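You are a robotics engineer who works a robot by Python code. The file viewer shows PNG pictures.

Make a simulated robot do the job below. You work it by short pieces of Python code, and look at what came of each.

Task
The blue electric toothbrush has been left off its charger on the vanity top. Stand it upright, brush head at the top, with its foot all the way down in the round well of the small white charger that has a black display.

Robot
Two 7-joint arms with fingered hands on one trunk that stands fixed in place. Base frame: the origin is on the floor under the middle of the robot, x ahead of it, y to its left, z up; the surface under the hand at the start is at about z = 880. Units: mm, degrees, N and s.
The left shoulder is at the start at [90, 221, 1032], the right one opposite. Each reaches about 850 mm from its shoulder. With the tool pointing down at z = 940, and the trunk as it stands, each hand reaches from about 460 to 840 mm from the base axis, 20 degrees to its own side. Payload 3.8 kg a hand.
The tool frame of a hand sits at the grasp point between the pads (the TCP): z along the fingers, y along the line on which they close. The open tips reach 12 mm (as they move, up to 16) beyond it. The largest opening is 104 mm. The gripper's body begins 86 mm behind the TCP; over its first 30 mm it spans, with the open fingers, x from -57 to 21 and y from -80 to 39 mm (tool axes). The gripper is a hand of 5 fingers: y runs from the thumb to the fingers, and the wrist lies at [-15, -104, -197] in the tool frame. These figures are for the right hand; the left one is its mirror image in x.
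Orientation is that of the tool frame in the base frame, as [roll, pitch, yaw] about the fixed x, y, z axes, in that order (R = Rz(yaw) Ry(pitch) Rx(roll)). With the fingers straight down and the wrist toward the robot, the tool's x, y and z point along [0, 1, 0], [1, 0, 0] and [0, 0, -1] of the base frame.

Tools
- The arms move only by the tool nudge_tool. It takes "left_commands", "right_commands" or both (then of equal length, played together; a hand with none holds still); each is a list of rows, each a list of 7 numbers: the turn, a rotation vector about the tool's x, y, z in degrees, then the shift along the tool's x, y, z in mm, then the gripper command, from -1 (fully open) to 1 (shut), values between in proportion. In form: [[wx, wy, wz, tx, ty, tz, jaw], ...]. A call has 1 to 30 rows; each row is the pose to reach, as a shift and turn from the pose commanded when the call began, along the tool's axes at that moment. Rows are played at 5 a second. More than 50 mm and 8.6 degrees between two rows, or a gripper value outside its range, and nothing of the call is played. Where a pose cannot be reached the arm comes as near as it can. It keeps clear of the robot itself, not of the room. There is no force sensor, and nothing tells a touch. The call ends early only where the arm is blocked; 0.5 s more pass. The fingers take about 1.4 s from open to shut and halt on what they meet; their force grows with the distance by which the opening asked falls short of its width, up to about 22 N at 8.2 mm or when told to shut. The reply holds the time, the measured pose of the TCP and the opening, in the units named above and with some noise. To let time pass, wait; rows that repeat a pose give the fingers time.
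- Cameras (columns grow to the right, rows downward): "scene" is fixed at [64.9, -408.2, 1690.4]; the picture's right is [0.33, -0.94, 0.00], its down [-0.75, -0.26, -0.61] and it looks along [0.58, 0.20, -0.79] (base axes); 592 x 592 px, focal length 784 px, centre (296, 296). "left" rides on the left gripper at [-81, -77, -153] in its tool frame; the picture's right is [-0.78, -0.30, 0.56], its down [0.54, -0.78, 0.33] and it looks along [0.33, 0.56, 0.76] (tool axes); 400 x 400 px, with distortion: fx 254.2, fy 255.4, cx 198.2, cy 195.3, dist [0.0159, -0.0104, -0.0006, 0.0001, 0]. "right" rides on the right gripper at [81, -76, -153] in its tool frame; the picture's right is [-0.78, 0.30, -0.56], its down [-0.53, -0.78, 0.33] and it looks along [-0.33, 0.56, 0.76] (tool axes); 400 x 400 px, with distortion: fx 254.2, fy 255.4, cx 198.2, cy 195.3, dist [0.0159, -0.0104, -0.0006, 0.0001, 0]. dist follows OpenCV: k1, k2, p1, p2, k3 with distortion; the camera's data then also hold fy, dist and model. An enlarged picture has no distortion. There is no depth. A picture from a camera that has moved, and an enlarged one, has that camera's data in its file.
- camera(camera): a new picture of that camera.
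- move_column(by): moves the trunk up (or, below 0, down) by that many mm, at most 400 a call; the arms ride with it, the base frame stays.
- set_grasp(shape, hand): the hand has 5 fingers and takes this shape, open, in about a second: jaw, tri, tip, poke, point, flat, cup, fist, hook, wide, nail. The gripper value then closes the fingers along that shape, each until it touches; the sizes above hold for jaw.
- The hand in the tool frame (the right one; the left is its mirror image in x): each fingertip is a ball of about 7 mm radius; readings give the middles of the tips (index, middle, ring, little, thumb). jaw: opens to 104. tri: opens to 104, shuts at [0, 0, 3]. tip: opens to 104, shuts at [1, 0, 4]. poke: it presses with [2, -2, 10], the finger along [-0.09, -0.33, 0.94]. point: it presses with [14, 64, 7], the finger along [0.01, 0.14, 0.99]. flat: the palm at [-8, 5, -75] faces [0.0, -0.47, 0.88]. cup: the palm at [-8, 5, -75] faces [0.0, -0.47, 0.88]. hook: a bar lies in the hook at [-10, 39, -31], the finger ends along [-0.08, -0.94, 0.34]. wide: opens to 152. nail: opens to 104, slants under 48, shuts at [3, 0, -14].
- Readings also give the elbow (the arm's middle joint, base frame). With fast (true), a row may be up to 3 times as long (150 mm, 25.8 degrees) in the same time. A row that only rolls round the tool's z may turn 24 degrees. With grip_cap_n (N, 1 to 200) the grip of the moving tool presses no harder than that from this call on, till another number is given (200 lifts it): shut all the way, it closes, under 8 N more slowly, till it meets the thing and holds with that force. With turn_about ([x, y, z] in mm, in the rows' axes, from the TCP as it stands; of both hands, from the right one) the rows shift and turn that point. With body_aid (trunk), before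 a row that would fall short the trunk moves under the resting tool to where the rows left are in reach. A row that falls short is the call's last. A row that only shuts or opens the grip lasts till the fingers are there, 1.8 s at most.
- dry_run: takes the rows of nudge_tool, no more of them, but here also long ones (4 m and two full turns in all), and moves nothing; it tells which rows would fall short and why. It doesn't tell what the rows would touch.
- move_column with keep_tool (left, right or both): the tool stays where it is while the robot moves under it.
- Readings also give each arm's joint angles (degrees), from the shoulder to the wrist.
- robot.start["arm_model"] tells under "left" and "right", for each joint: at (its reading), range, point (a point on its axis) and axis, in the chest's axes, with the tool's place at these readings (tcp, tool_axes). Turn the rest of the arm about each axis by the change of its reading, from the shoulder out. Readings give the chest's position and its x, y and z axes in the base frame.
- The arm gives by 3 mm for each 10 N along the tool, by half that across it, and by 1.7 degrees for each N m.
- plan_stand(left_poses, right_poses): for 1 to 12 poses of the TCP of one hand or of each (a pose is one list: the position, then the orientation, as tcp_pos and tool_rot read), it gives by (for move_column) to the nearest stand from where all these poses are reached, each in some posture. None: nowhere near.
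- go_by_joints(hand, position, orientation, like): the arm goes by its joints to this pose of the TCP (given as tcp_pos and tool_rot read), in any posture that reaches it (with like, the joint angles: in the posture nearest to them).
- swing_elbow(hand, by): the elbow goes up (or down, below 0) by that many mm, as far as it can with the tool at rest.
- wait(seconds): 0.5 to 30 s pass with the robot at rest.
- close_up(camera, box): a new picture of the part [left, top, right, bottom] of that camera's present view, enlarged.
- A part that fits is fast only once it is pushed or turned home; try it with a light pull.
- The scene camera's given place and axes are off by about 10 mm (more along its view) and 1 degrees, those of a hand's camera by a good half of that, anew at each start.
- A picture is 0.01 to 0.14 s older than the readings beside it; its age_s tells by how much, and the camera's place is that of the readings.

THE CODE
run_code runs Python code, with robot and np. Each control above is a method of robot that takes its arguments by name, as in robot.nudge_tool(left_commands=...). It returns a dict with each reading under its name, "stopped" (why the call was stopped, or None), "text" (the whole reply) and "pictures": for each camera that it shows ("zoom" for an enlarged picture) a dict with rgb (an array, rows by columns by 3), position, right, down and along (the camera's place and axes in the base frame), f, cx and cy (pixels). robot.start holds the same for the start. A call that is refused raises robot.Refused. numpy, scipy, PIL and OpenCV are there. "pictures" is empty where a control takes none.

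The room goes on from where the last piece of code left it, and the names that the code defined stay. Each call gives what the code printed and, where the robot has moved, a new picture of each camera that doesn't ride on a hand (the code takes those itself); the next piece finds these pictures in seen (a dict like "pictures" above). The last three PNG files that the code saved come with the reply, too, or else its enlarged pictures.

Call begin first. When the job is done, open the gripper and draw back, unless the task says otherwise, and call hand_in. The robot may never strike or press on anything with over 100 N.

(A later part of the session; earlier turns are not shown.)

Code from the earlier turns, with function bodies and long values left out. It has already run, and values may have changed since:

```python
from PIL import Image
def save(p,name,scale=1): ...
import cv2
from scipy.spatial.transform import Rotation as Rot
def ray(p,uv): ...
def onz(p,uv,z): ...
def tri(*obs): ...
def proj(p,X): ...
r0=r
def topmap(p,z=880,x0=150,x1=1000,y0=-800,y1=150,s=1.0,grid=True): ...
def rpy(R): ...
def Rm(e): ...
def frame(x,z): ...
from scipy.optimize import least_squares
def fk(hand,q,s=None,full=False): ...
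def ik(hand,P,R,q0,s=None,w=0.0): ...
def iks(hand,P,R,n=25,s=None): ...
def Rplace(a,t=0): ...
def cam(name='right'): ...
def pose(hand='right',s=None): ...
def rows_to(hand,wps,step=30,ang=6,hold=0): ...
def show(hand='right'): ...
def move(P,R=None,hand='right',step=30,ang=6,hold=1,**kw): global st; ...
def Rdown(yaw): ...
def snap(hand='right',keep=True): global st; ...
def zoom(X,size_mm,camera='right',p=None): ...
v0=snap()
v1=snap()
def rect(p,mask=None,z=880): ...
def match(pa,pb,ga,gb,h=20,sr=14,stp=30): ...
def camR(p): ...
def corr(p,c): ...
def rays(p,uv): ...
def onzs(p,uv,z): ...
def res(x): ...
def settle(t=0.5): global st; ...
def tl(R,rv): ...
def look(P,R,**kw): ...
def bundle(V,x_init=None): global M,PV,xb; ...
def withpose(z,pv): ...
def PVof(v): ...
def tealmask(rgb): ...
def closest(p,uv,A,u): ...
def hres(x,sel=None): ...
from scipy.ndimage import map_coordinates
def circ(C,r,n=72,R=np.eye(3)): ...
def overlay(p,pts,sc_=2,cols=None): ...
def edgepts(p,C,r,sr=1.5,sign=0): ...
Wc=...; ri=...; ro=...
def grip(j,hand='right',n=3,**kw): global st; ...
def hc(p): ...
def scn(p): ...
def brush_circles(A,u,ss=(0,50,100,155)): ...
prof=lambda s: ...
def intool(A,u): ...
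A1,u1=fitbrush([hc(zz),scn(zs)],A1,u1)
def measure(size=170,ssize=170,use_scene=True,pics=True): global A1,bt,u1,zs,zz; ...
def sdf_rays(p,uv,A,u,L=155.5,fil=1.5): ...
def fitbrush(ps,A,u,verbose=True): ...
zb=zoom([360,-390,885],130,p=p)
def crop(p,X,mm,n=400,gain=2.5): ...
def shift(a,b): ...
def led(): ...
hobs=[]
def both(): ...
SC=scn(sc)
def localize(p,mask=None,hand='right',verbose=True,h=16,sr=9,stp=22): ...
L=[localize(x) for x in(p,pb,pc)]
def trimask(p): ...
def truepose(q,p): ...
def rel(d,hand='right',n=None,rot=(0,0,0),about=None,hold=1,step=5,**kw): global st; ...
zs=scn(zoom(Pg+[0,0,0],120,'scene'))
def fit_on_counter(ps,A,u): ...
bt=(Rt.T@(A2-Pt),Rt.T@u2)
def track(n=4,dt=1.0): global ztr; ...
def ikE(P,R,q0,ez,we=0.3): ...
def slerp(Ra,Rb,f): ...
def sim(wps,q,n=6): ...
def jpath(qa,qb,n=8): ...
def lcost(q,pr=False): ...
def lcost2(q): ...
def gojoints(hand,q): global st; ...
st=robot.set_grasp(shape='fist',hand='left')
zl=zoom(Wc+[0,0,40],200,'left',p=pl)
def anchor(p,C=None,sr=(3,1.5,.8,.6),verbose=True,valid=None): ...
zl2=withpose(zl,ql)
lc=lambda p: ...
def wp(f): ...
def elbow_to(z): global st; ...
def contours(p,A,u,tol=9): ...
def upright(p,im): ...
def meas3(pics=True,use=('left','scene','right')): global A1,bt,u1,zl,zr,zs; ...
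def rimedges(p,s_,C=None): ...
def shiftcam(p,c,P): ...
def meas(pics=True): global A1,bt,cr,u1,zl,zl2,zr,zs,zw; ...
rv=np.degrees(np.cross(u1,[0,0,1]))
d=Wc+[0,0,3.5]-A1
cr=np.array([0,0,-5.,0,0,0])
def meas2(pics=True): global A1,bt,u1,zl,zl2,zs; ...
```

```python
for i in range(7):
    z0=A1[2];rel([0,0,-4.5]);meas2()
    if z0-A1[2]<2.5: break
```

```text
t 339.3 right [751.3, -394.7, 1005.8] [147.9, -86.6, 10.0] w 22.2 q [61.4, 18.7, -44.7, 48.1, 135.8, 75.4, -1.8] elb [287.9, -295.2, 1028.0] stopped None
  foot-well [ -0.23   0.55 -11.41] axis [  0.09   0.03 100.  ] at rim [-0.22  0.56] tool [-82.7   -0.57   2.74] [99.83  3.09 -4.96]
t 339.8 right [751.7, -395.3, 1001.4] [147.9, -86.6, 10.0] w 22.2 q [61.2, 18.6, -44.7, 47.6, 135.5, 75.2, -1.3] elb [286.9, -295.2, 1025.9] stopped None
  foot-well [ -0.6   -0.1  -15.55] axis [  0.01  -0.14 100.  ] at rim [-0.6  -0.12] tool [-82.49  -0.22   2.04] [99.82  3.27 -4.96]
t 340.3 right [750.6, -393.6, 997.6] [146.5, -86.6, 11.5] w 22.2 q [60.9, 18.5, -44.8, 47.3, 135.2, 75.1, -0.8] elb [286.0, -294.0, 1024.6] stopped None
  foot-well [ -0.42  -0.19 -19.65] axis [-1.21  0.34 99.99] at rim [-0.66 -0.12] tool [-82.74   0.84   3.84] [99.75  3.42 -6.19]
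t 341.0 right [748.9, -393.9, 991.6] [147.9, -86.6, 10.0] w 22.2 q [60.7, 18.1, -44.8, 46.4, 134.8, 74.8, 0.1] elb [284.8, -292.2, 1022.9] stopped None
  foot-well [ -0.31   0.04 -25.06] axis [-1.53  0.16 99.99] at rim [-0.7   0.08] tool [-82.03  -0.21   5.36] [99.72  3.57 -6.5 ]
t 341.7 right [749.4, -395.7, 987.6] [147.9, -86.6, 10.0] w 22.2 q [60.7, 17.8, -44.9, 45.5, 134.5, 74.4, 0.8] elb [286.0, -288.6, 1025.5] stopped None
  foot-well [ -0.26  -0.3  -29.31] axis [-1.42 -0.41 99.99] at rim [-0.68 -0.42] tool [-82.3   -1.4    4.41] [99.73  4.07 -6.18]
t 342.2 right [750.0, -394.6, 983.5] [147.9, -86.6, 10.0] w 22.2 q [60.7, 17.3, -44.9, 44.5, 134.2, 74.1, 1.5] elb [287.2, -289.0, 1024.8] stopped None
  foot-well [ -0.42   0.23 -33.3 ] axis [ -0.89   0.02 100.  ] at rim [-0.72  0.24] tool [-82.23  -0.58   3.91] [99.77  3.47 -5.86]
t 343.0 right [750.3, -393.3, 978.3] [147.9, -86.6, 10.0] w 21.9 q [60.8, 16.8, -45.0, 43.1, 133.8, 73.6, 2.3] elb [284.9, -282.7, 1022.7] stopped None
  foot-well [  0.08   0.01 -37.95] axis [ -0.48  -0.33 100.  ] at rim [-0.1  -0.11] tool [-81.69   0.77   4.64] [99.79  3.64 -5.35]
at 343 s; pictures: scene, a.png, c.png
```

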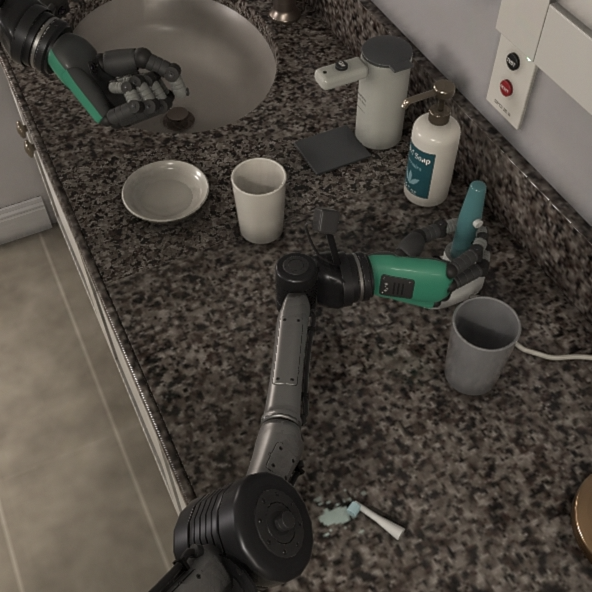

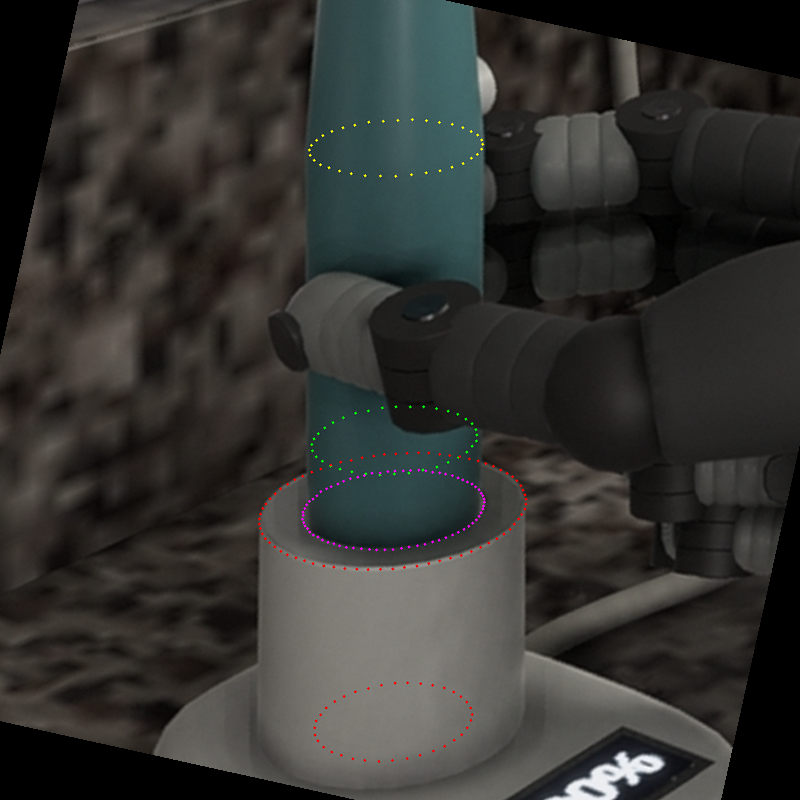

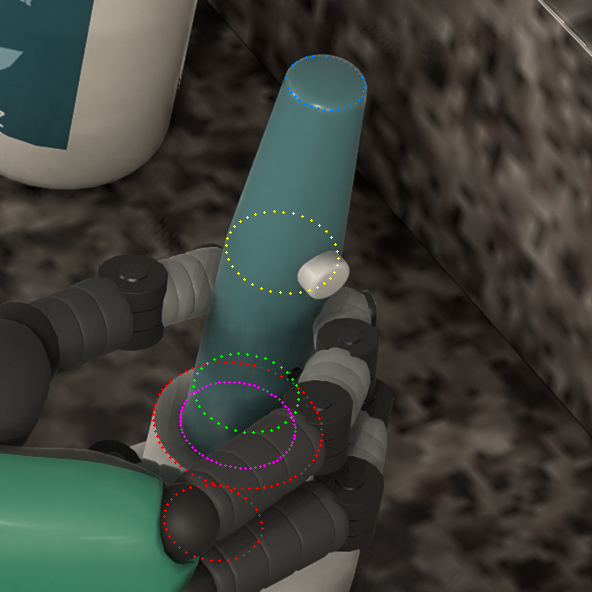

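```python
z0=A1[2];rel([0,0,-2.5]);settle();meas2();print(z0-A1[2])
```

```text
t 343.7 right [751.1, -394.2, 978.4] [152.3, -86.7, 5.7] w 21.0 q [61.6, 17.5, -47.6, 43.0, 136.2, 74.2, 3.0] elb [286.9, -291.4, 1028.9] stopped None
  foot-well [ -0.14   0.62 -38.23] axis [-0.95 -1.34 99.99] at rim [-0.5   0.11] tool [-82.     0.34   3.39] [99.76  4.2  -5.51]
0.27828093420953337
at 344 s; pictures: scene, a.png, c.png
```

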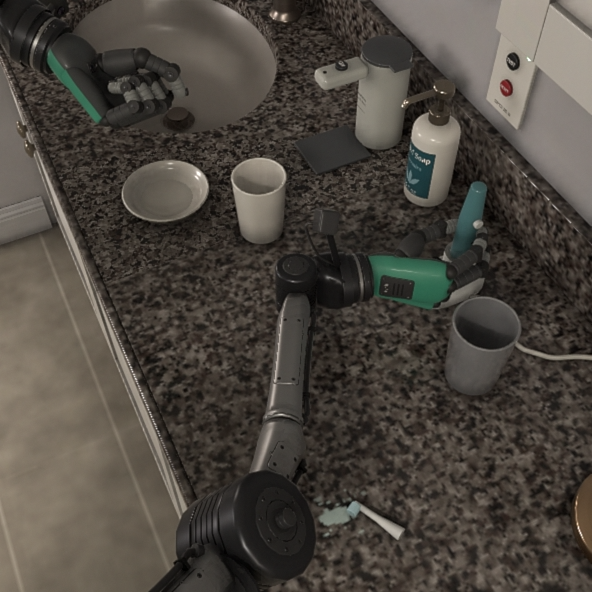

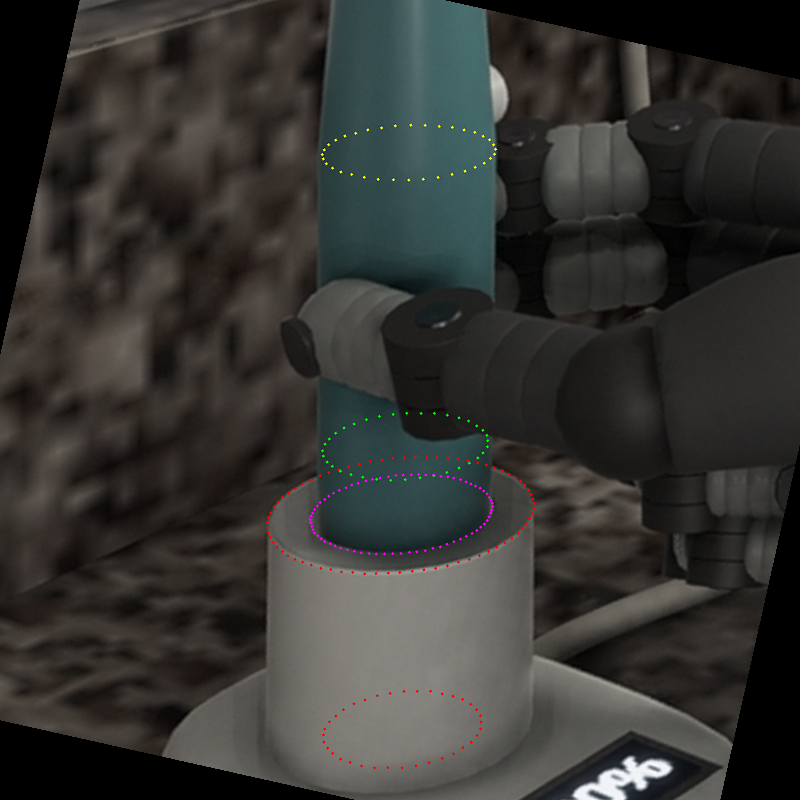

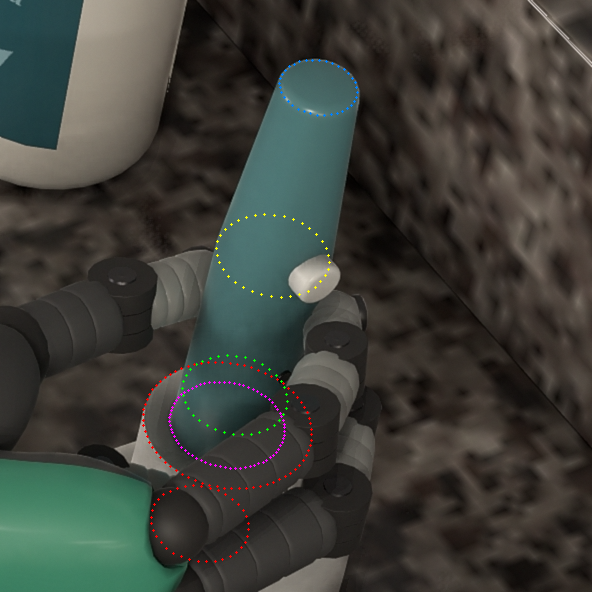

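```python
o_,d_=ray(zs,(317,282))
# button face centre: 15.8 mm from the axis
ts=np.linspace(800,1100,6001);Xs=o_+ts[:,None]*d_;w=Xs-A1;s_=w@u1;rad=w-s_[:,None]*u1;k=np.argmax(np.linalg.norm(rad,axis=1)<16);print('button s',s_[k],'azimuth',np.degrees(np.arctan2(rad[k,1],rad[k,0])))
HO=[withpose(o_,l) for o_,l in zip(hobs,L)]+[hc(zb)]
save(np.vstack([np.hstack([np.array(Image.fromarray(o_['rgb']).resize((600,600),Image.LANCZOS)) for o_ in HO[:2]]),np.hstack([np.array(Image.fromarray(o_['rgb']).resize((600,600),Image.LANCZOS)) for o_ in HO[2:]])]),'a.png')
```

```text
button s 106.65544227341293 azimuth -134.65275446668826
at 344 s; pictures: a.png
```

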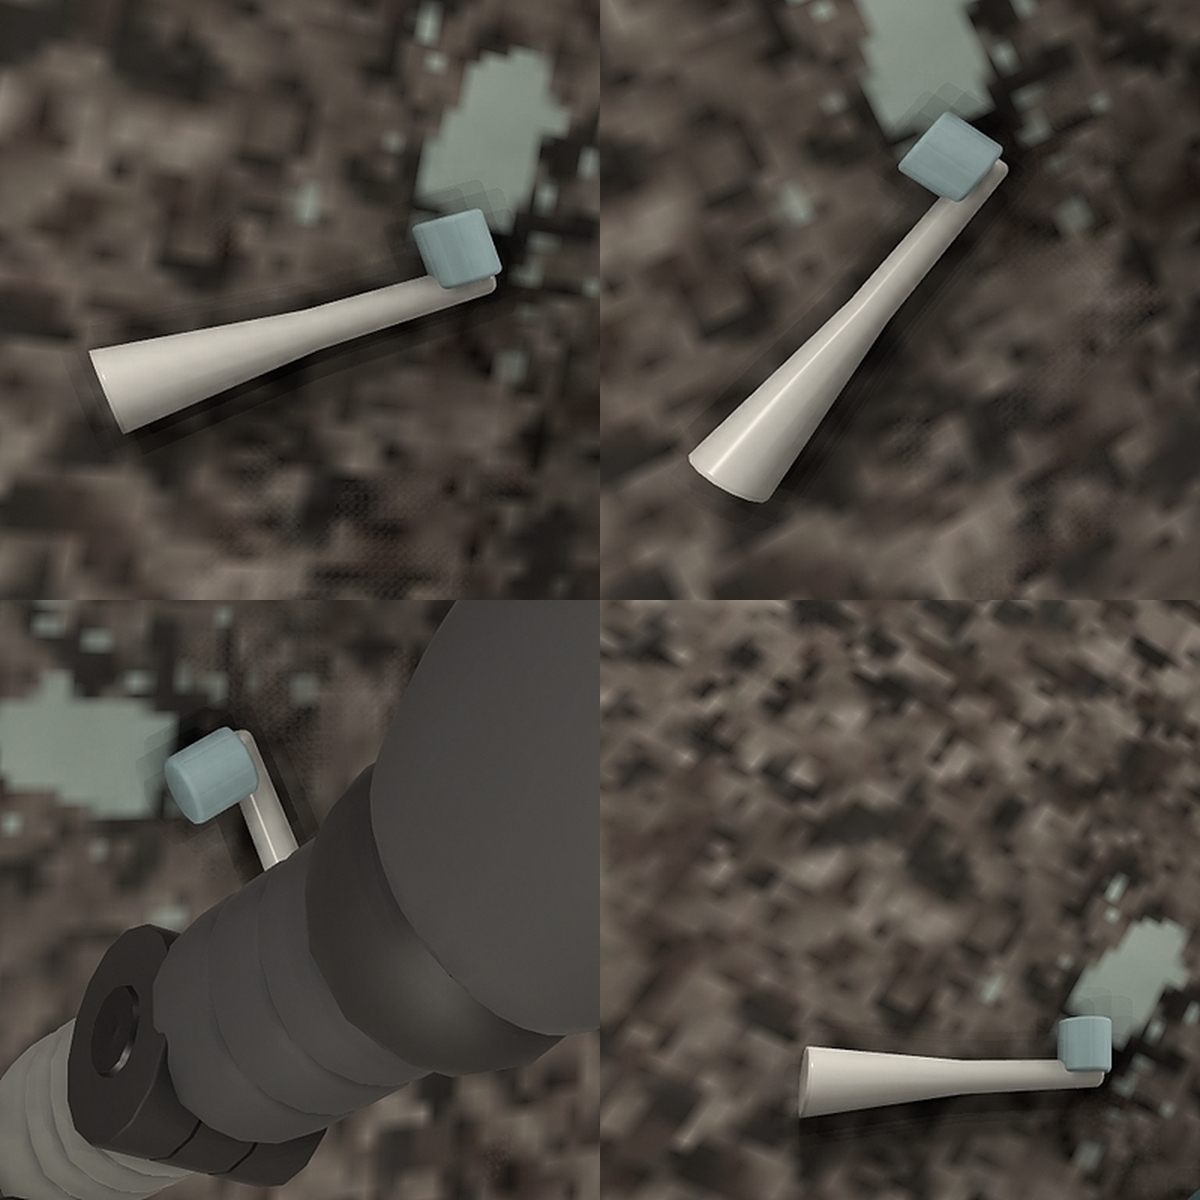

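```python
k=2/3
def tri4(pts): return tri(*[(HO[i],((u_-600*(i%2))*k,(v_-600*(i//2))*k)) for i,(u_,v_) in pts.items()])
Hb=tri4({0:(107,391),1:(729,478),3:(804,1082)});print('base',Hb)
Ht=tri4({0:(490,273),1:(994,163),2:(237,735),3:(1102,1073)});print('tip',Ht)
Hf=tri4({0:(447,219),1:(922,139),2:(184,790),3:(1084,1020)});print('tuft face',Hf)
Hc=tri4({0:(457,248),1:(950,157),2:(212,775),3:(1085,1044)});print('tuft centre',Hc)
uh=Ht[0]-Hb[0];print(np.linalg.norm(uh));uh/=np.linalg.norm(uh);print(uh,np.degrees(np.arctan2(uh[1],uh[0])))
w=Hf[0]-Hb[0];b=w-uh*(w@uh);print(w@uh,b,np.degrees(np.arcsin(b[2]/np.linalg.norm(b))))
```

```text
base (array([ 390.77, -415.69,  888.47]), [0.3, 0.7, 0.6])
tip (array([ 408.13, -359.7 ,  885.27]), [0.5, 1.0, 0.7, 1.0])
tuft face (array([ 396.02, -359.7 ,  884.45]), [0.9, 0.7, 0.6, 1.3])
tuft centre (array([ 401.11, -361.26,  884.88]), [0.9, 0.8, 0.6, 1.2])
58.702999779571755
[ 0.3   0.95 -0.05] 72.770535461434
55.17631054437283 [-11.06   3.37  -1.02] -5.026143309438766
at 344 s; pictures: none, as the robot has not moved
```

```python
rel([0,0,2.0]);grip(0.0,n=4);settle();meas2(False)
rel([0,0,54],step=10);settle()
P,R=pose();bt=(R.T@(A1-P),R.T@u1);meas2()
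Rr=Rplace(-22,15);print(robot.dry_run(right_commands=rows_to('right',[(P,Rr),(P,Rplace(40,15))],ang=5))['text'])
_=sim([(P,Rr,1050),(P,Rplace(40,15),1050)],st['right_joint angles'],4)
```

```text
t 344.8 right [751.3, -394.2, 978.6] [152.7, -86.5, 5.2] w 20.9 q [61.5, 17.6, -47.5, 43.3, 136.3, 74.2, 2.7] elb [287.5, -286.0, 1026.2] stopped None
0.0 52.2 [[8.7, 32.8, 3.7], [-8.3, 33.2, 4.1], [-24.4, -7.3, -55.5], [-37.1, -8.3, -62.3], [0.5, -34.1, 3.6]] None
  foot-well [  0.21   0.73 -38.34] axis [  0.2    0.45 100.  ] at rim [0.29 0.9 ] tool [-83.43  -1.51   4.14] [99.84  2.09 -5.32]
t 348.9 right [751.0, -393.1, 1033.7] [154.8, -86.5, 3.3] w 52.2 q [62.2, 20.6, -43.9, 52.8, 138.0, 76.9, -6.2] elb [286.6, -303.6, 1032.1] stopped None
  foot-well [  0.28   0.81 -39.39] axis [  0.21   0.39 100.  ] at rim [0.36 0.96] tool [-138.12   -1.08    7.37] [99.83  2.33 -5.39]
right hand would fall short: row 12, 13, 14, 15, 16 (row 12: joint 5 at its end (1 is at the shoulder); short by 2.0 mm and 6.0 degrees; another posture of the arm reaches the last pose; with body_aid the robot looks for a place from which the rows are in reach)
right fingertips at the last pose, as now bent (base frame): [[777.0, -416.0, 1040.0], [773.0, -419.0, 1023.0], [700.0, -428.0, 1022.0], [693.0, -433.0, 1013.0], [731.0, -367.0, 1031.0]]
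[ 63.  21. -45.  54. 142.  78.  -9.] m 22 e 0.0 elb [ 288. -308. 1037.] wr [ 606. -224. 1038.] x [ 0.11 -0.02  0.99]
[ 64.  22. -45.  55. 146.  79. -12.] m 18 e 0.0 elb [ 289. -311. 1041.] wr [ 607. -224. 1049.] x [ 0.15 -0.05  0.99]
[ 65.  22. -46.  55. 149.  80. -15.] m 15 e 0.0 elb [ 291. -312. 1046.] wr [ 608. -224. 1059.] x [ 0.2  -0.07  0.98]
[ 66.  22. -46.  56. 152.  81. -18.] m 12 e 0.0 elb [ 293. -312. 1050.] wr [ 610. -224. 1070.] x [ 0.24 -0.1   0.97]

[ 63.  36. -51.  71. 164.  70. -20.] m 0 e 0.0 elb [ 259. -376. 1050.] wr [ 570. -268. 1070.] x [ 0.26 -0.03  0.97]
[ 58.  45. -47.  78. 171.  53. -26.] m -7 e 0.0 elb [ 227. -413. 1050.] wr [ 543. -321. 1070.] x [0.26 0.04 0.97]
[ 53.  50. -41.  77. 185.  32. -41.] m -21 e 0.0 elb [ 206. -432. 1050.] wr [ 531. -379. 1070.] x [0.24 0.11 0.97]
[ 53.  49. -34.  68. 234.  18. -95.] m -70 e 0.1 elb [ 206. -432. 1050.] wr [ 535. -438. 1070.] x [0.2  0.17 0.97]
at 349 s; pictures: scene, a.png, c.png
```

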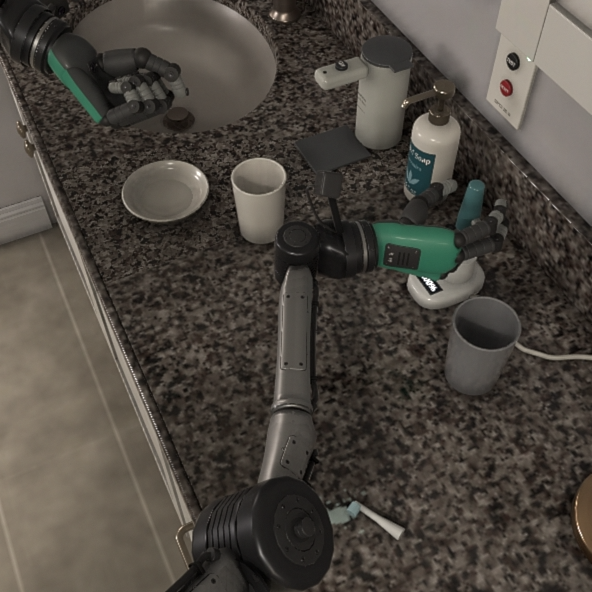

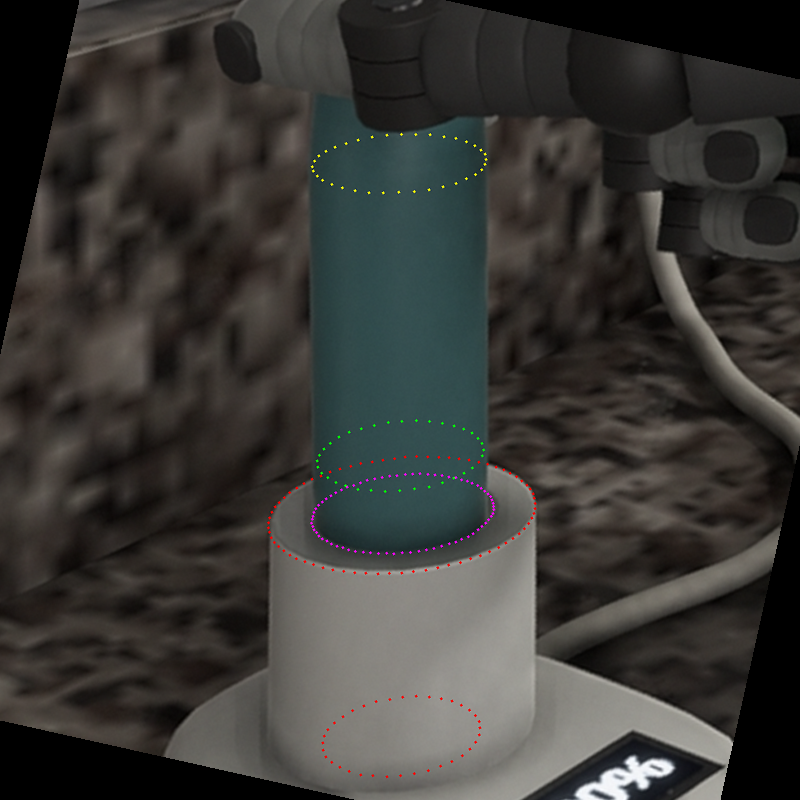

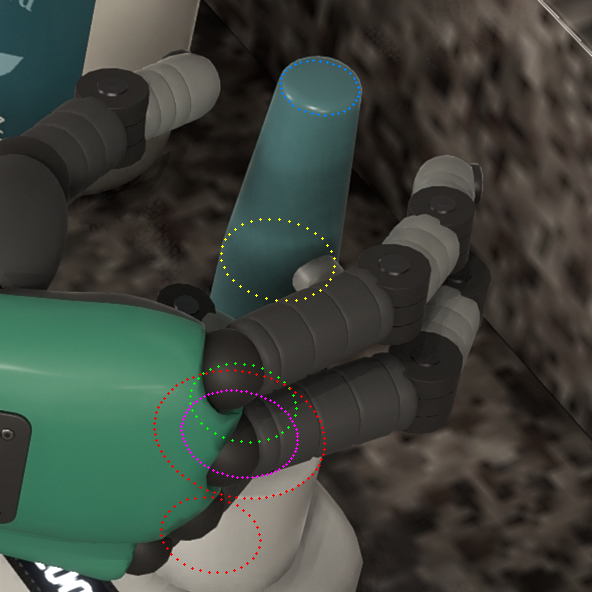

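```python
P,R=pose()
_=sim([(P,Rplace(-26,11),1015),(P,Rplace(19,11),985)],st['right_joint angles'],4)
cupc=tri((PVof(v1),(452/2,446/2)),(PVof(v0),(272/2,342/2)),(PVof(r0),(320/2,290/2)),(SC,(486,323)));print(cupc)
print(robot.dry_run(right_commands=rows_to('right',[(P,Rplace(-26,11)),(P,Rplace(19,11))],ang=5))['text'])
```

```text
[ 61.  18. -38.  52. 134.  76. -10.] m 30 e 0.0 elb [ 288. -293. 1028.] wr [ 609. -222. 1034.] x [ 0.09 -0.02  1.  ]
[ 60.  14. -30.  51. 129.  75. -14.] m 35 e 0.0 elb [ 289. -278. 1024.] wr [ 613. -219. 1042.] x [ 0.12 -0.04  0.99]
[ 59.   9. -19.  50. 121.  73. -18.] m 32 e 0.0 elb [ 291. -256. 1020.] wr [ 616. -216. 1049.] x [ 0.14 -0.06  0.99]
[ 59.   0.  -2.  49. 106.  68. -23.] m 23 e 0.6 elb [ 292. -221. 1018.] wr [ 619. -214. 1056.] x [ 0.17 -0.08  0.98]

[ 55.  20. -28.  64. 139.  70. -24.] m 25 e 0.0 elb [ 269. -309. 1007.] wr [ 588. -242. 1056.] x [ 0.18 -0.05  0.98]
[ 50.  28. -28.  73. 149.  61. -28.] m 15 e 0.0 elb [ 244. -346. 1000.] wr [ 561. -277. 1056.] x [ 0.19 -0.01  0.98]
[ 45.  32. -23.  77. 157.  48. -36.] m 7 e 0.0 elb [ 223. -366.  993.] wr [ 542. -316. 1056.] x [0.19 0.03 0.98]
[ 42.  33. -15.  78. 172.  35. -53.] m -8 e 0.0 elb [ 210. -372.  985.] wr [ 531. -358. 1056.] x [0.18 0.06 0.98]

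(array([ 613.2 , -445.27,  981.37]), [1.6, 0.8, 0.5, 0.6])
right hand would fall short: row 12 (row 12: joint 5 at its end (1 is at the shoulder); short by 1.0 mm and 4.0 degrees; another posture of the arm reaches the last pose; with body_aid the robot looks for a place from which the rows are in reach)
right fingertips at the last pose, as now bent (base frame): [[767.0, -424.0, 1040.0], [764.0, -425.0, 1024.0], [692.0, -408.0, 1018.0], [684.0, -409.0, 1008.0], [742.0, -362.0, 1031.0]]
at 349 s; pictures: scene
```

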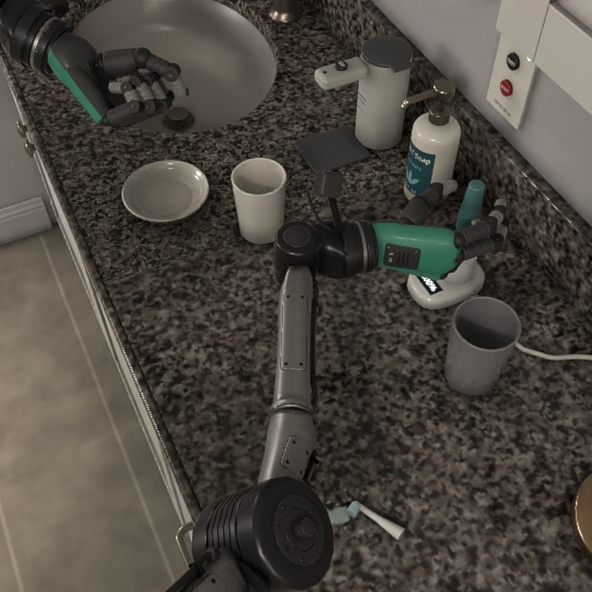

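```python
def azim():
    R=pose()[1];return np.degrees(np.arctan2(R[1,2],R[0,2]))
Gp=np.array([749.8,-395.7,1032.])
def goG(a,t=9,off=(0,-0.5,2.5),z=1032.,ang=3):
    R=Rplace(a,t);G=Gp.copy();G[2]=z;move(G-R@np.array(off),R,step=8,ang=ang)
goG(-22);elbow_to(1005);goG(8);settle()
def toolview():
    global zr
    P,R=pose();zr=hc(robot.close_up(camera='right',box=[110,170,270,330])['pictures']['zoom'])
    zs=scn(zoom([750,-396,1020],140,'scene'))
    tips=P+np.array(st['right_fingertips'])@R.T
    bc=brush_circles(np.array([749.7,-395.9,896.2]),np.array([0,0,1.]))
    save(overlay(zr,bc+[tips],2),'a.png');save(overlay(zs,bc+[tips],1),'b.png')
    zl=anchor(lc(zoom([750,-396,990],200,'left',p=lc(snap('left',keep=False)))),sr=(2,.8,.6));save(upright(zl,overlay(zl,bc+[tips],2)),'c.png')
toolview()
```

```text
t 350.5 right [749.0, -397.1, 1030.9] [178.9, -81.0, -20.8] w 52.2 q [61.9, 21.2, -41.1, 56.2, 143.0, 78.2, -13.5] elb [286.0, -306.4, 1034.7] stopped None
t 351.5 right [749.3, -396.7, 1031.2] [178.5, -80.9, -20.2] w 52.2 q [55.6, 10.4, -17.5, 56.2, 122.7, 70.0, -21.4] elb [278.9, -263.9, 1003.7] stopped None
t 354.2 right [744.8, -396.8, 1032.0] [180.0, -81.3, 7.6] w 52.2 q [40.7, 25.1, -12.2, 78.4, 151.4, 43.5, -41.2] elb [216.5, -336.3, 967.4] stopped None
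anchor n 18 res 0.09 shift mm [-0.57  0.43]
at 355 s; pictures: scene, a.png, b.png, c.png
```

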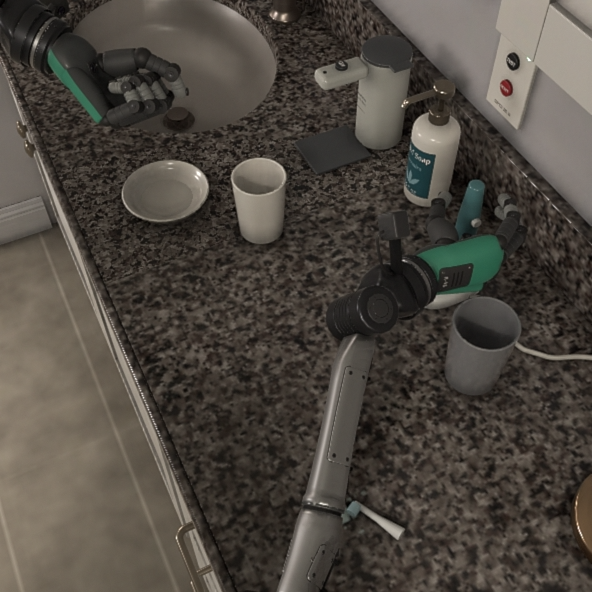

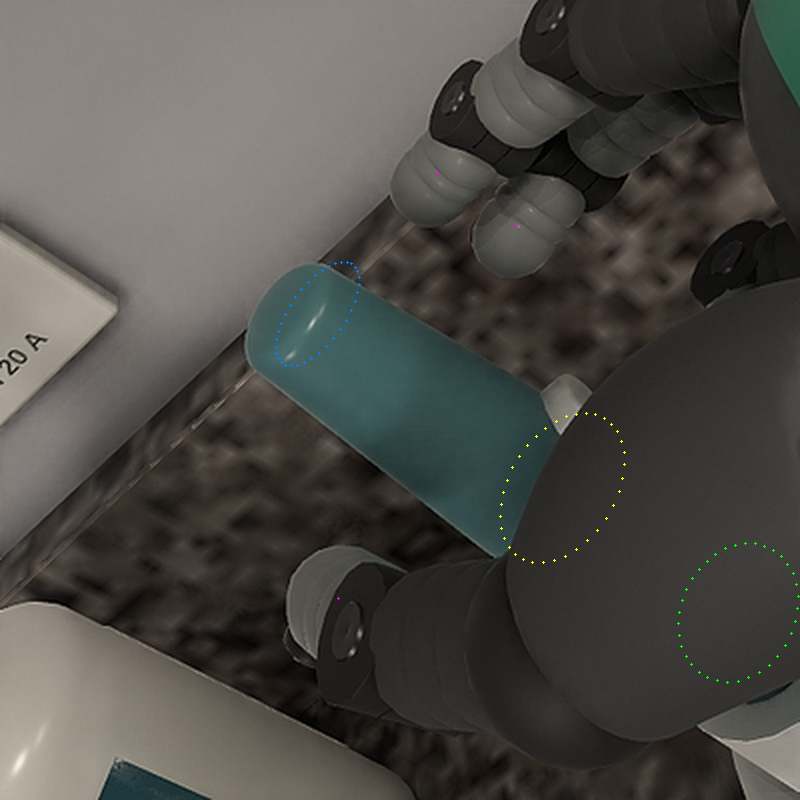

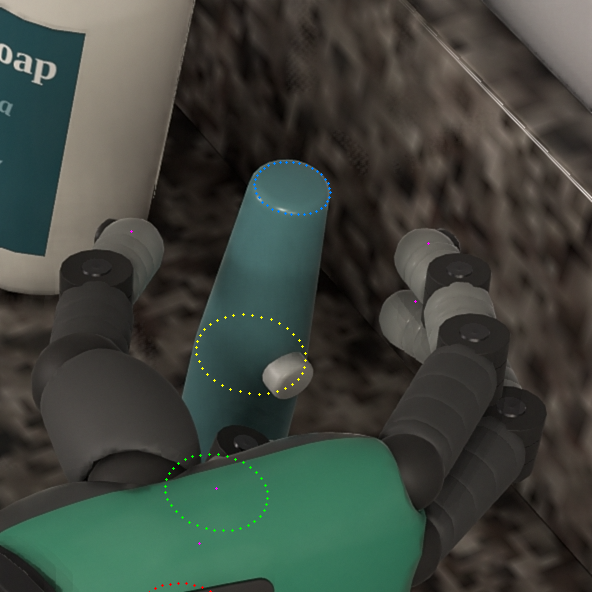

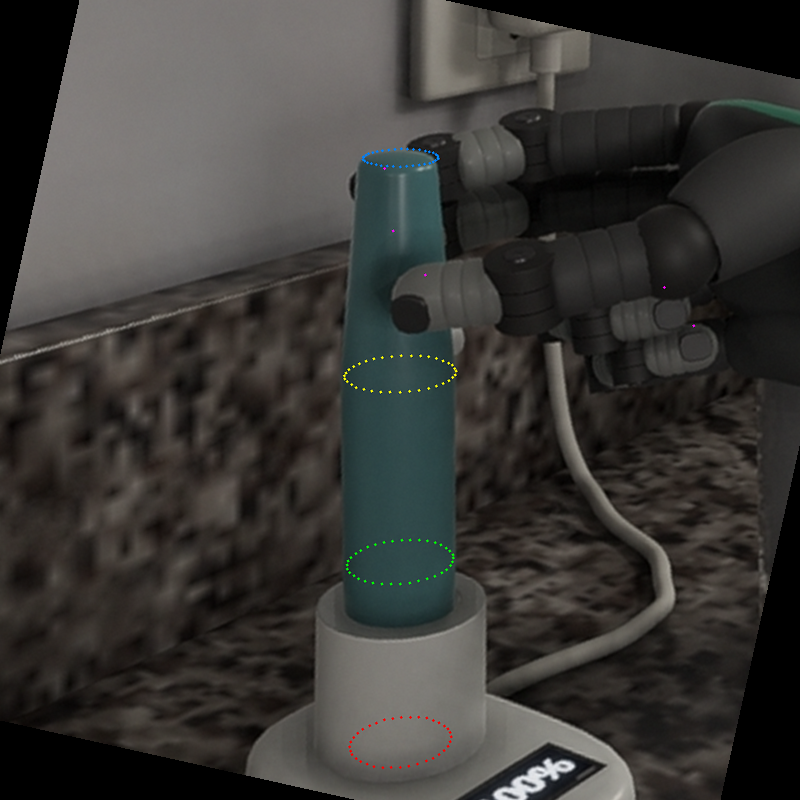

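```python
rel([3,0.5,7]);grip(0.4,n=1);grip(1.0,n=3,grip_cap_n=5)
def axispt(): 
    P=pose()[0];return np.array([749.8,-395.9,P[2]])
rel([0,0,0],rot=[0,0,-35],about=axispt(),n=12);settle();toolview()
```

```text
t 355.3 right [748.1, -395.7, 1039.8] [180.0, -81.4, 7.7] w 52.2 q [41.6, 25.0, -12.4, 78.4, 152.1, 44.1, -42.1] elb [219.9, -340.0, 972.5] stopped None
0.4 29.5 [[9.0, 22.3, 4.8], [-8.9, 22.6, 3.7], [-25.0, -6.6, -54.8], [-36.6, -7.6, -62.0], [-0.4, -23.4, 2.9]] None
1.0 15.5 [[8.3, 14.1, 4.8], [-8.7, 15.6, 3.9], [-25.7, -6.9, -58.4], [-36.0, -7.9, -64.7], [-0.2, -16.2, 3.2]] None
t 360.9 right [748.6, -395.4, 1040.1] [-178.6, -81.4, -28.7] w 17.3 q [60.3, 6.7, -16.2, 48.4, 117.5, 73.9, -17.8] elb [292.5, -245.0, 1024.4] stopped None
anchor n 18 res 0.04 shift mm [0.28 1.21]
at 361 s; pictures: scene, a.png, b.png, c.png
```

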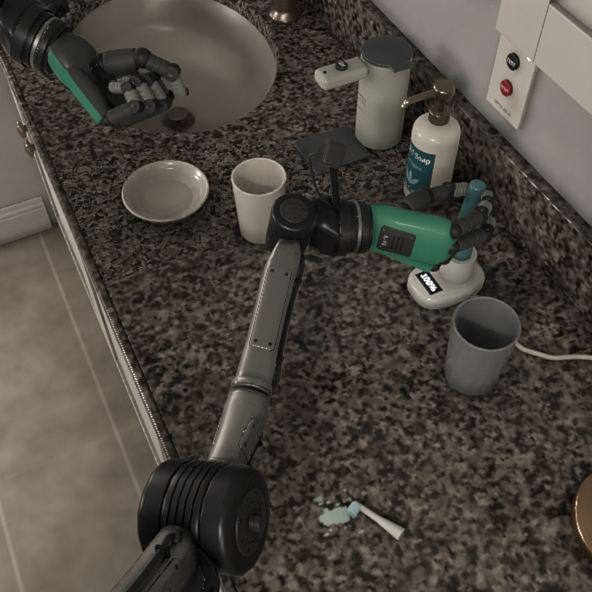

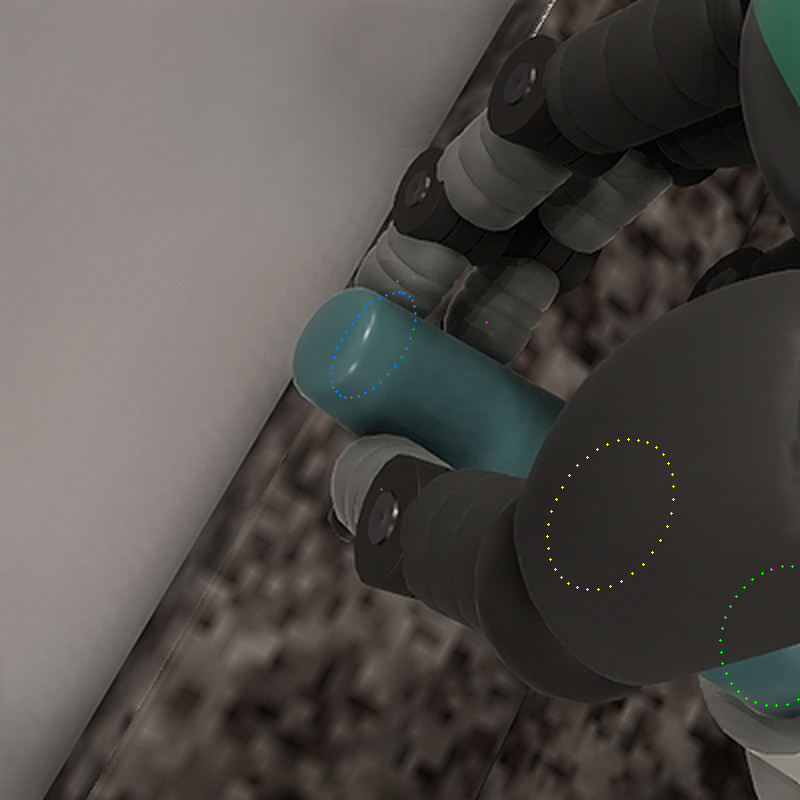

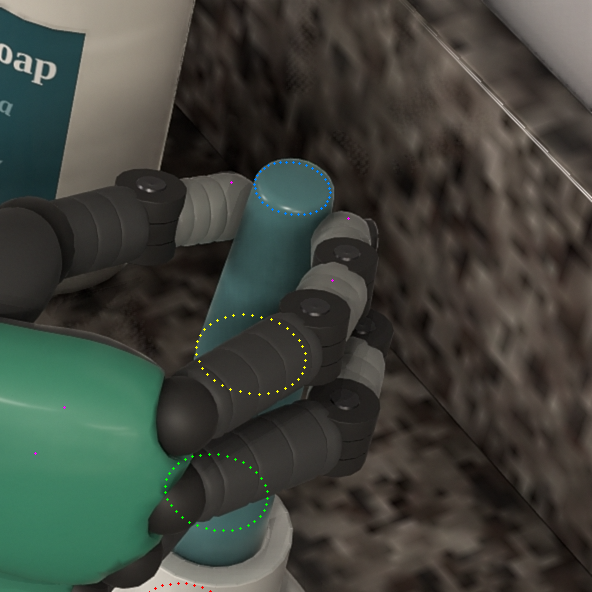

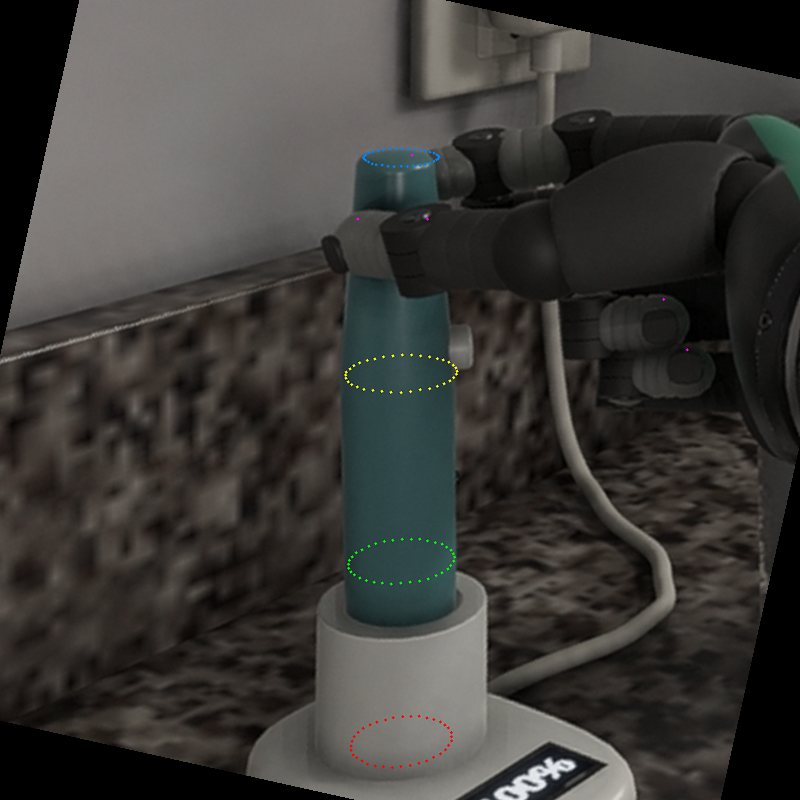

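```python
for i in range(3):
    grip(0.1,n=3)
    goG(7.5,t=8.6,z=1040,ang=4);e=np.array([748.1,-395.8,1040])-pose()[0]
    if np.linalg.norm(e)>1.2: rel(e)
    grip(0.4,n=1);grip(1.0,n=3,grip_cap_n=5)
    rel([0,0,0],rot=[0,0,-35],about=axispt(),n=12);settle()
    zl=anchor(lc(zoom([750,-396,990],200,'left',p=lc(snap('left',keep=False)))),sr=(2,.8,.6),verbose=False);save(upright(zl,overlay(zl,[],2)),'abc'[i]+'.png')
```

```text
0.1 46.6 [[8.3, 30.8, 3.6], [-8.0, 30.2, 4.5], [-24.8, -6.4, -56.1], [-36.9, -8.0, -62.1], [0.4, -30.8, 2.6]] None
t 365.6 right [748.3, -396.0, 1039.1] [179.3, -81.3, 8.3] w 46.4 q [41.4, 24.0, -11.1, 78.5, 151.6, 43.7, -43.5] elb [222.8, -333.3, 965.8] stopped None
0.4 29.8 [[8.9, 22.7, 3.4], [-9.2, 23.1, 4.1], [-24.8, -7.4, -56.5], [-35.6, -8.1, -61.8], [0.8, -23.0, 2.8]] None
1.0 12.8 [[9.1, 13.6, 3.7], [-9.1, 14.8, 5.2], [-25.7, -7.2, -60.4], [-36.2, -8.1, -66.8], [0.6, -16.8, 3.1]] None
t 372.0 right [747.9, -395.1, 1039.5] [179.6, -81.4, -27.1] w 12.7 q [60.2, 6.0, -14.9, 48.5, 116.1, 73.7, -18.2] elb [295.4, -243.6, 1024.7] stopped None
0.1 46.4 [[9.2, 31.1, 4.2], [-9.4, 29.9, 4.0], [-25.0, -6.3, -56.2], [-37.5, -7.8, -62.0], [-0.2, -31.9, 3.2]] None
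t 376.9 right [747.9, -396.7, 1040.2] [-179.7, -81.2, 7.1] w 46.5 q [41.4, 24.3, -11.1, 78.7, 152.2, 44.1, -43.9] elb [218.9, -335.4, 968.8] stopped None
0.4 29.9 [[9.0, 21.9, 3.8], [-8.8, 22.1, 4.2], [-25.1, -7.3, -55.0], [-35.6, -9.0, -62.5], [-1.0, -23.2, 3.0]] None
1.0 11.2 [[7.6, 13.9, 3.7], [-7.6, 13.6, 4.2], [-24.8, -7.6, -60.2], [-35.7, -7.3, -66.9], [-0.3, -14.7, 3.3]] None
t 382.5 right [747.9, -394.9, 1041.0] [-178.1, -81.3, -29.3] w 10.5 q [60.1, 6.1, -15.0, 48.8, 116.5, 73.7, -18.3] elb [294.0, -244.6, 1022.8] stopped None
0.1 46.3 [[8.7, 31.2, 3.7], [-7.9, 31.1, 4.5], [-25.2, -7.7, -55.7], [-36.1, -8.3, -62.3], [0.8, -30.7, 3.3]] None
t 387.2 right [745.4, -398.1, 1039.5] [178.0, -81.4, 9.4] w 46.6 q [40.8, 23.2, -9.7, 78.7, 151.1, 43.2, -44.5] elb [217.2, -332.3, 968.6] stopped None
t 388.1 right [750.0, -394.5, 1039.9] [178.6, -81.4, 8.7] w 46.6 q [41.6, 22.7, -10.0, 77.7, 150.6, 43.1, -44.3] elb [221.9, -331.1, 971.6] stopped None
0.4 31.4 [[8.6, 22.0, 3.7], [-9.4, 22.2, 4.3], [-25.1, -6.8, -55.6], [-36.1, -8.3, -62.3], [-0.4, -21.6, 3.4]] None
1.0 16.5 [[9.2, 14.0, 3.9], [-7.5, 14.1, 3.9], [-24.7, -7.1, -60.3], [-36.7, -7.3, -66.2], [-0.3, -17.1, 3.2]] None
t 394.3 right [749.3, -395.8, 1040.4] [178.1, -81.2, -25.5] w 16.8 q [60.8, 6.8, -16.8, 48.0, 117.9, 74.2, -18.1] elb [296.3, -247.2, 1026.2] stopped None
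at 395 s; pictures: scene, a.png, b.png, c.png
```

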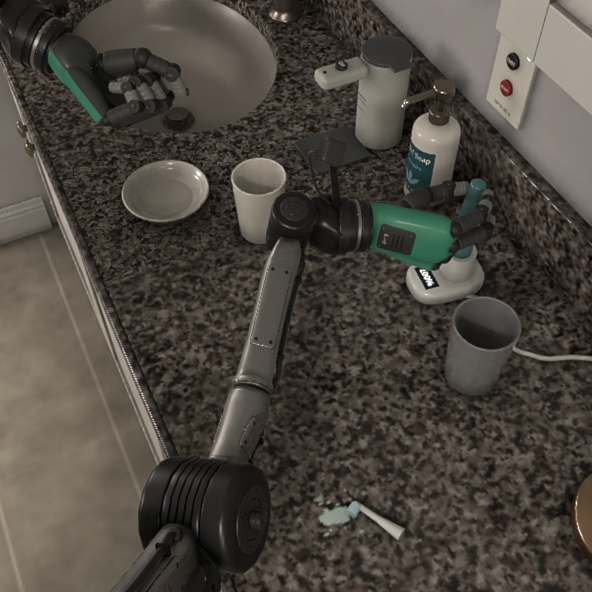

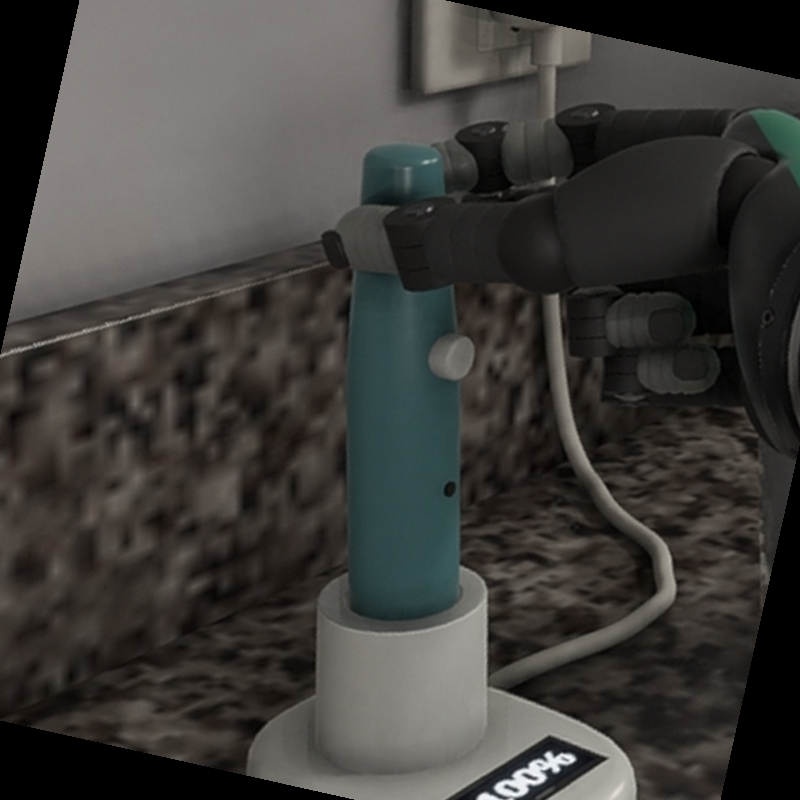

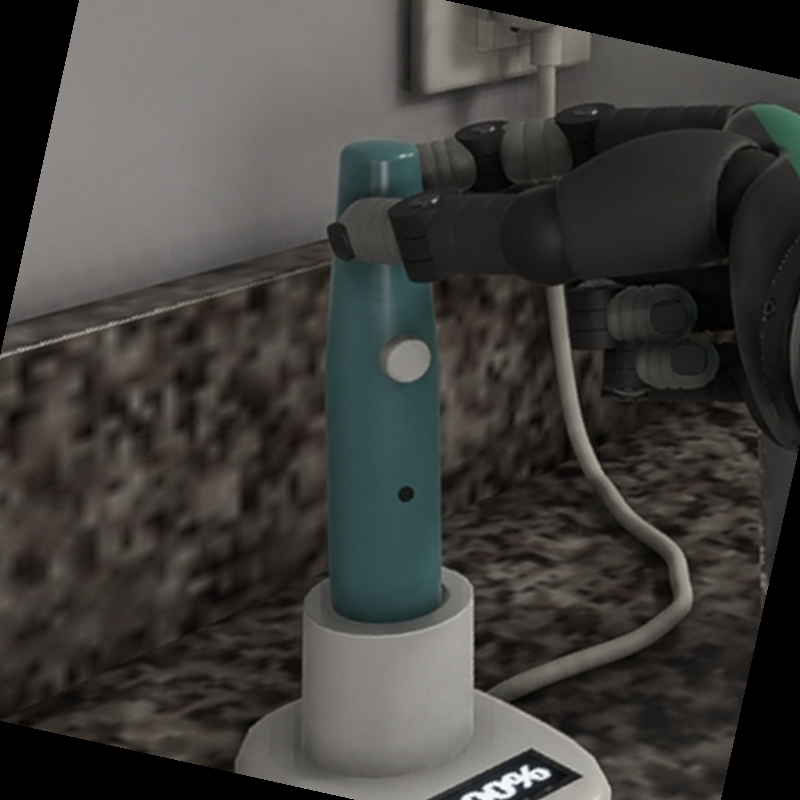

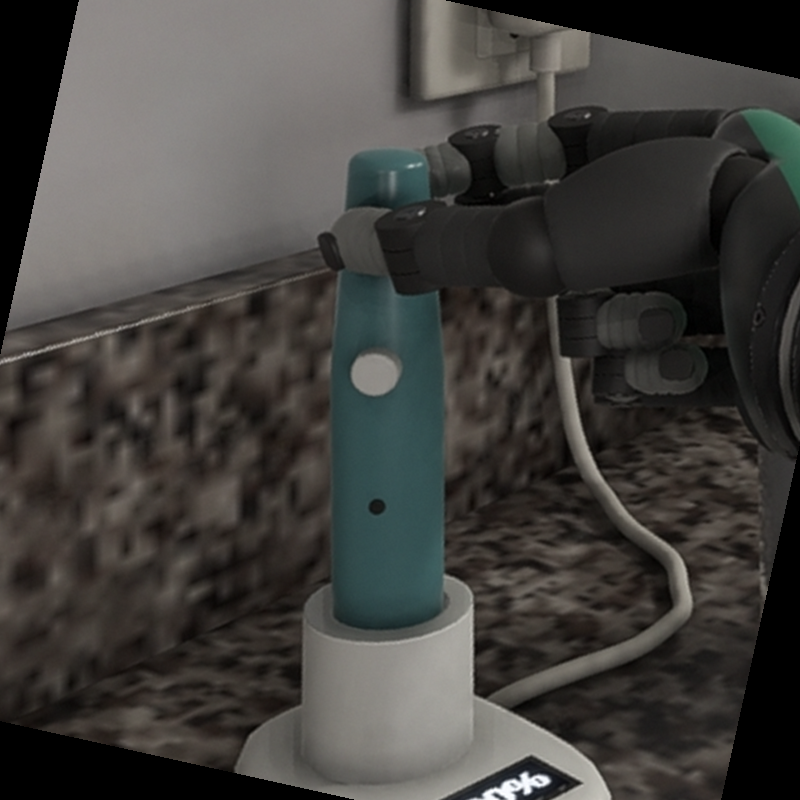

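```python
grip(0.0,n=3);settle()
P,R=pose();move(P-R[:,2]*60+[0,0,25],R,step=12)
move([610,-330,1080],Rplace(-10,15),step=20);settle()
zs=scn(robot.close_up(camera='scene',box=[395,220,505,330])['pictures']['zoom'])
pl=lc(snap('left',keep=False));zl=lc(zoom([750,-396,975],220,'left',p=pl))
save(overlay(zs,[circ(Wc,ri),circ(Wc,ro)],1),'a.png');save(upright(zl,overlay(zl,[circ(Wc,ri),circ(Wc,ro)],2)),'b.png');save(snap(keep=False),'c.png',2)
```

```text
0.0 51.9 [[9.5, 33.6, 4.1], [-8.0, 32.9, 4.1], [-23.9, -7.0, -56.0], [-36.2, -7.5, -61.9], [-0.8, -34.2, 2.8]] None
t 399.1 right [696.1, -367.9, 1074.9] [177.5, -81.2, -24.9] w 51.9 q [51.5, 10.5, -20.1, 72.8, 122.7, 85.0, -29.2] elb [265.9, -264.9, 988.8] stopped None
t 400.7 right [611.9, -328.9, 1081.0] [179.4, -75.0, -9.4] w 51.9 q [32.2, 19.2, -16.7, 111.3, 139.1, 86.8, -49.2] elb [188.2, -308.9, 933.8] stopped None
at 401 s; pictures: scene, a.png, b.png, c.png
```

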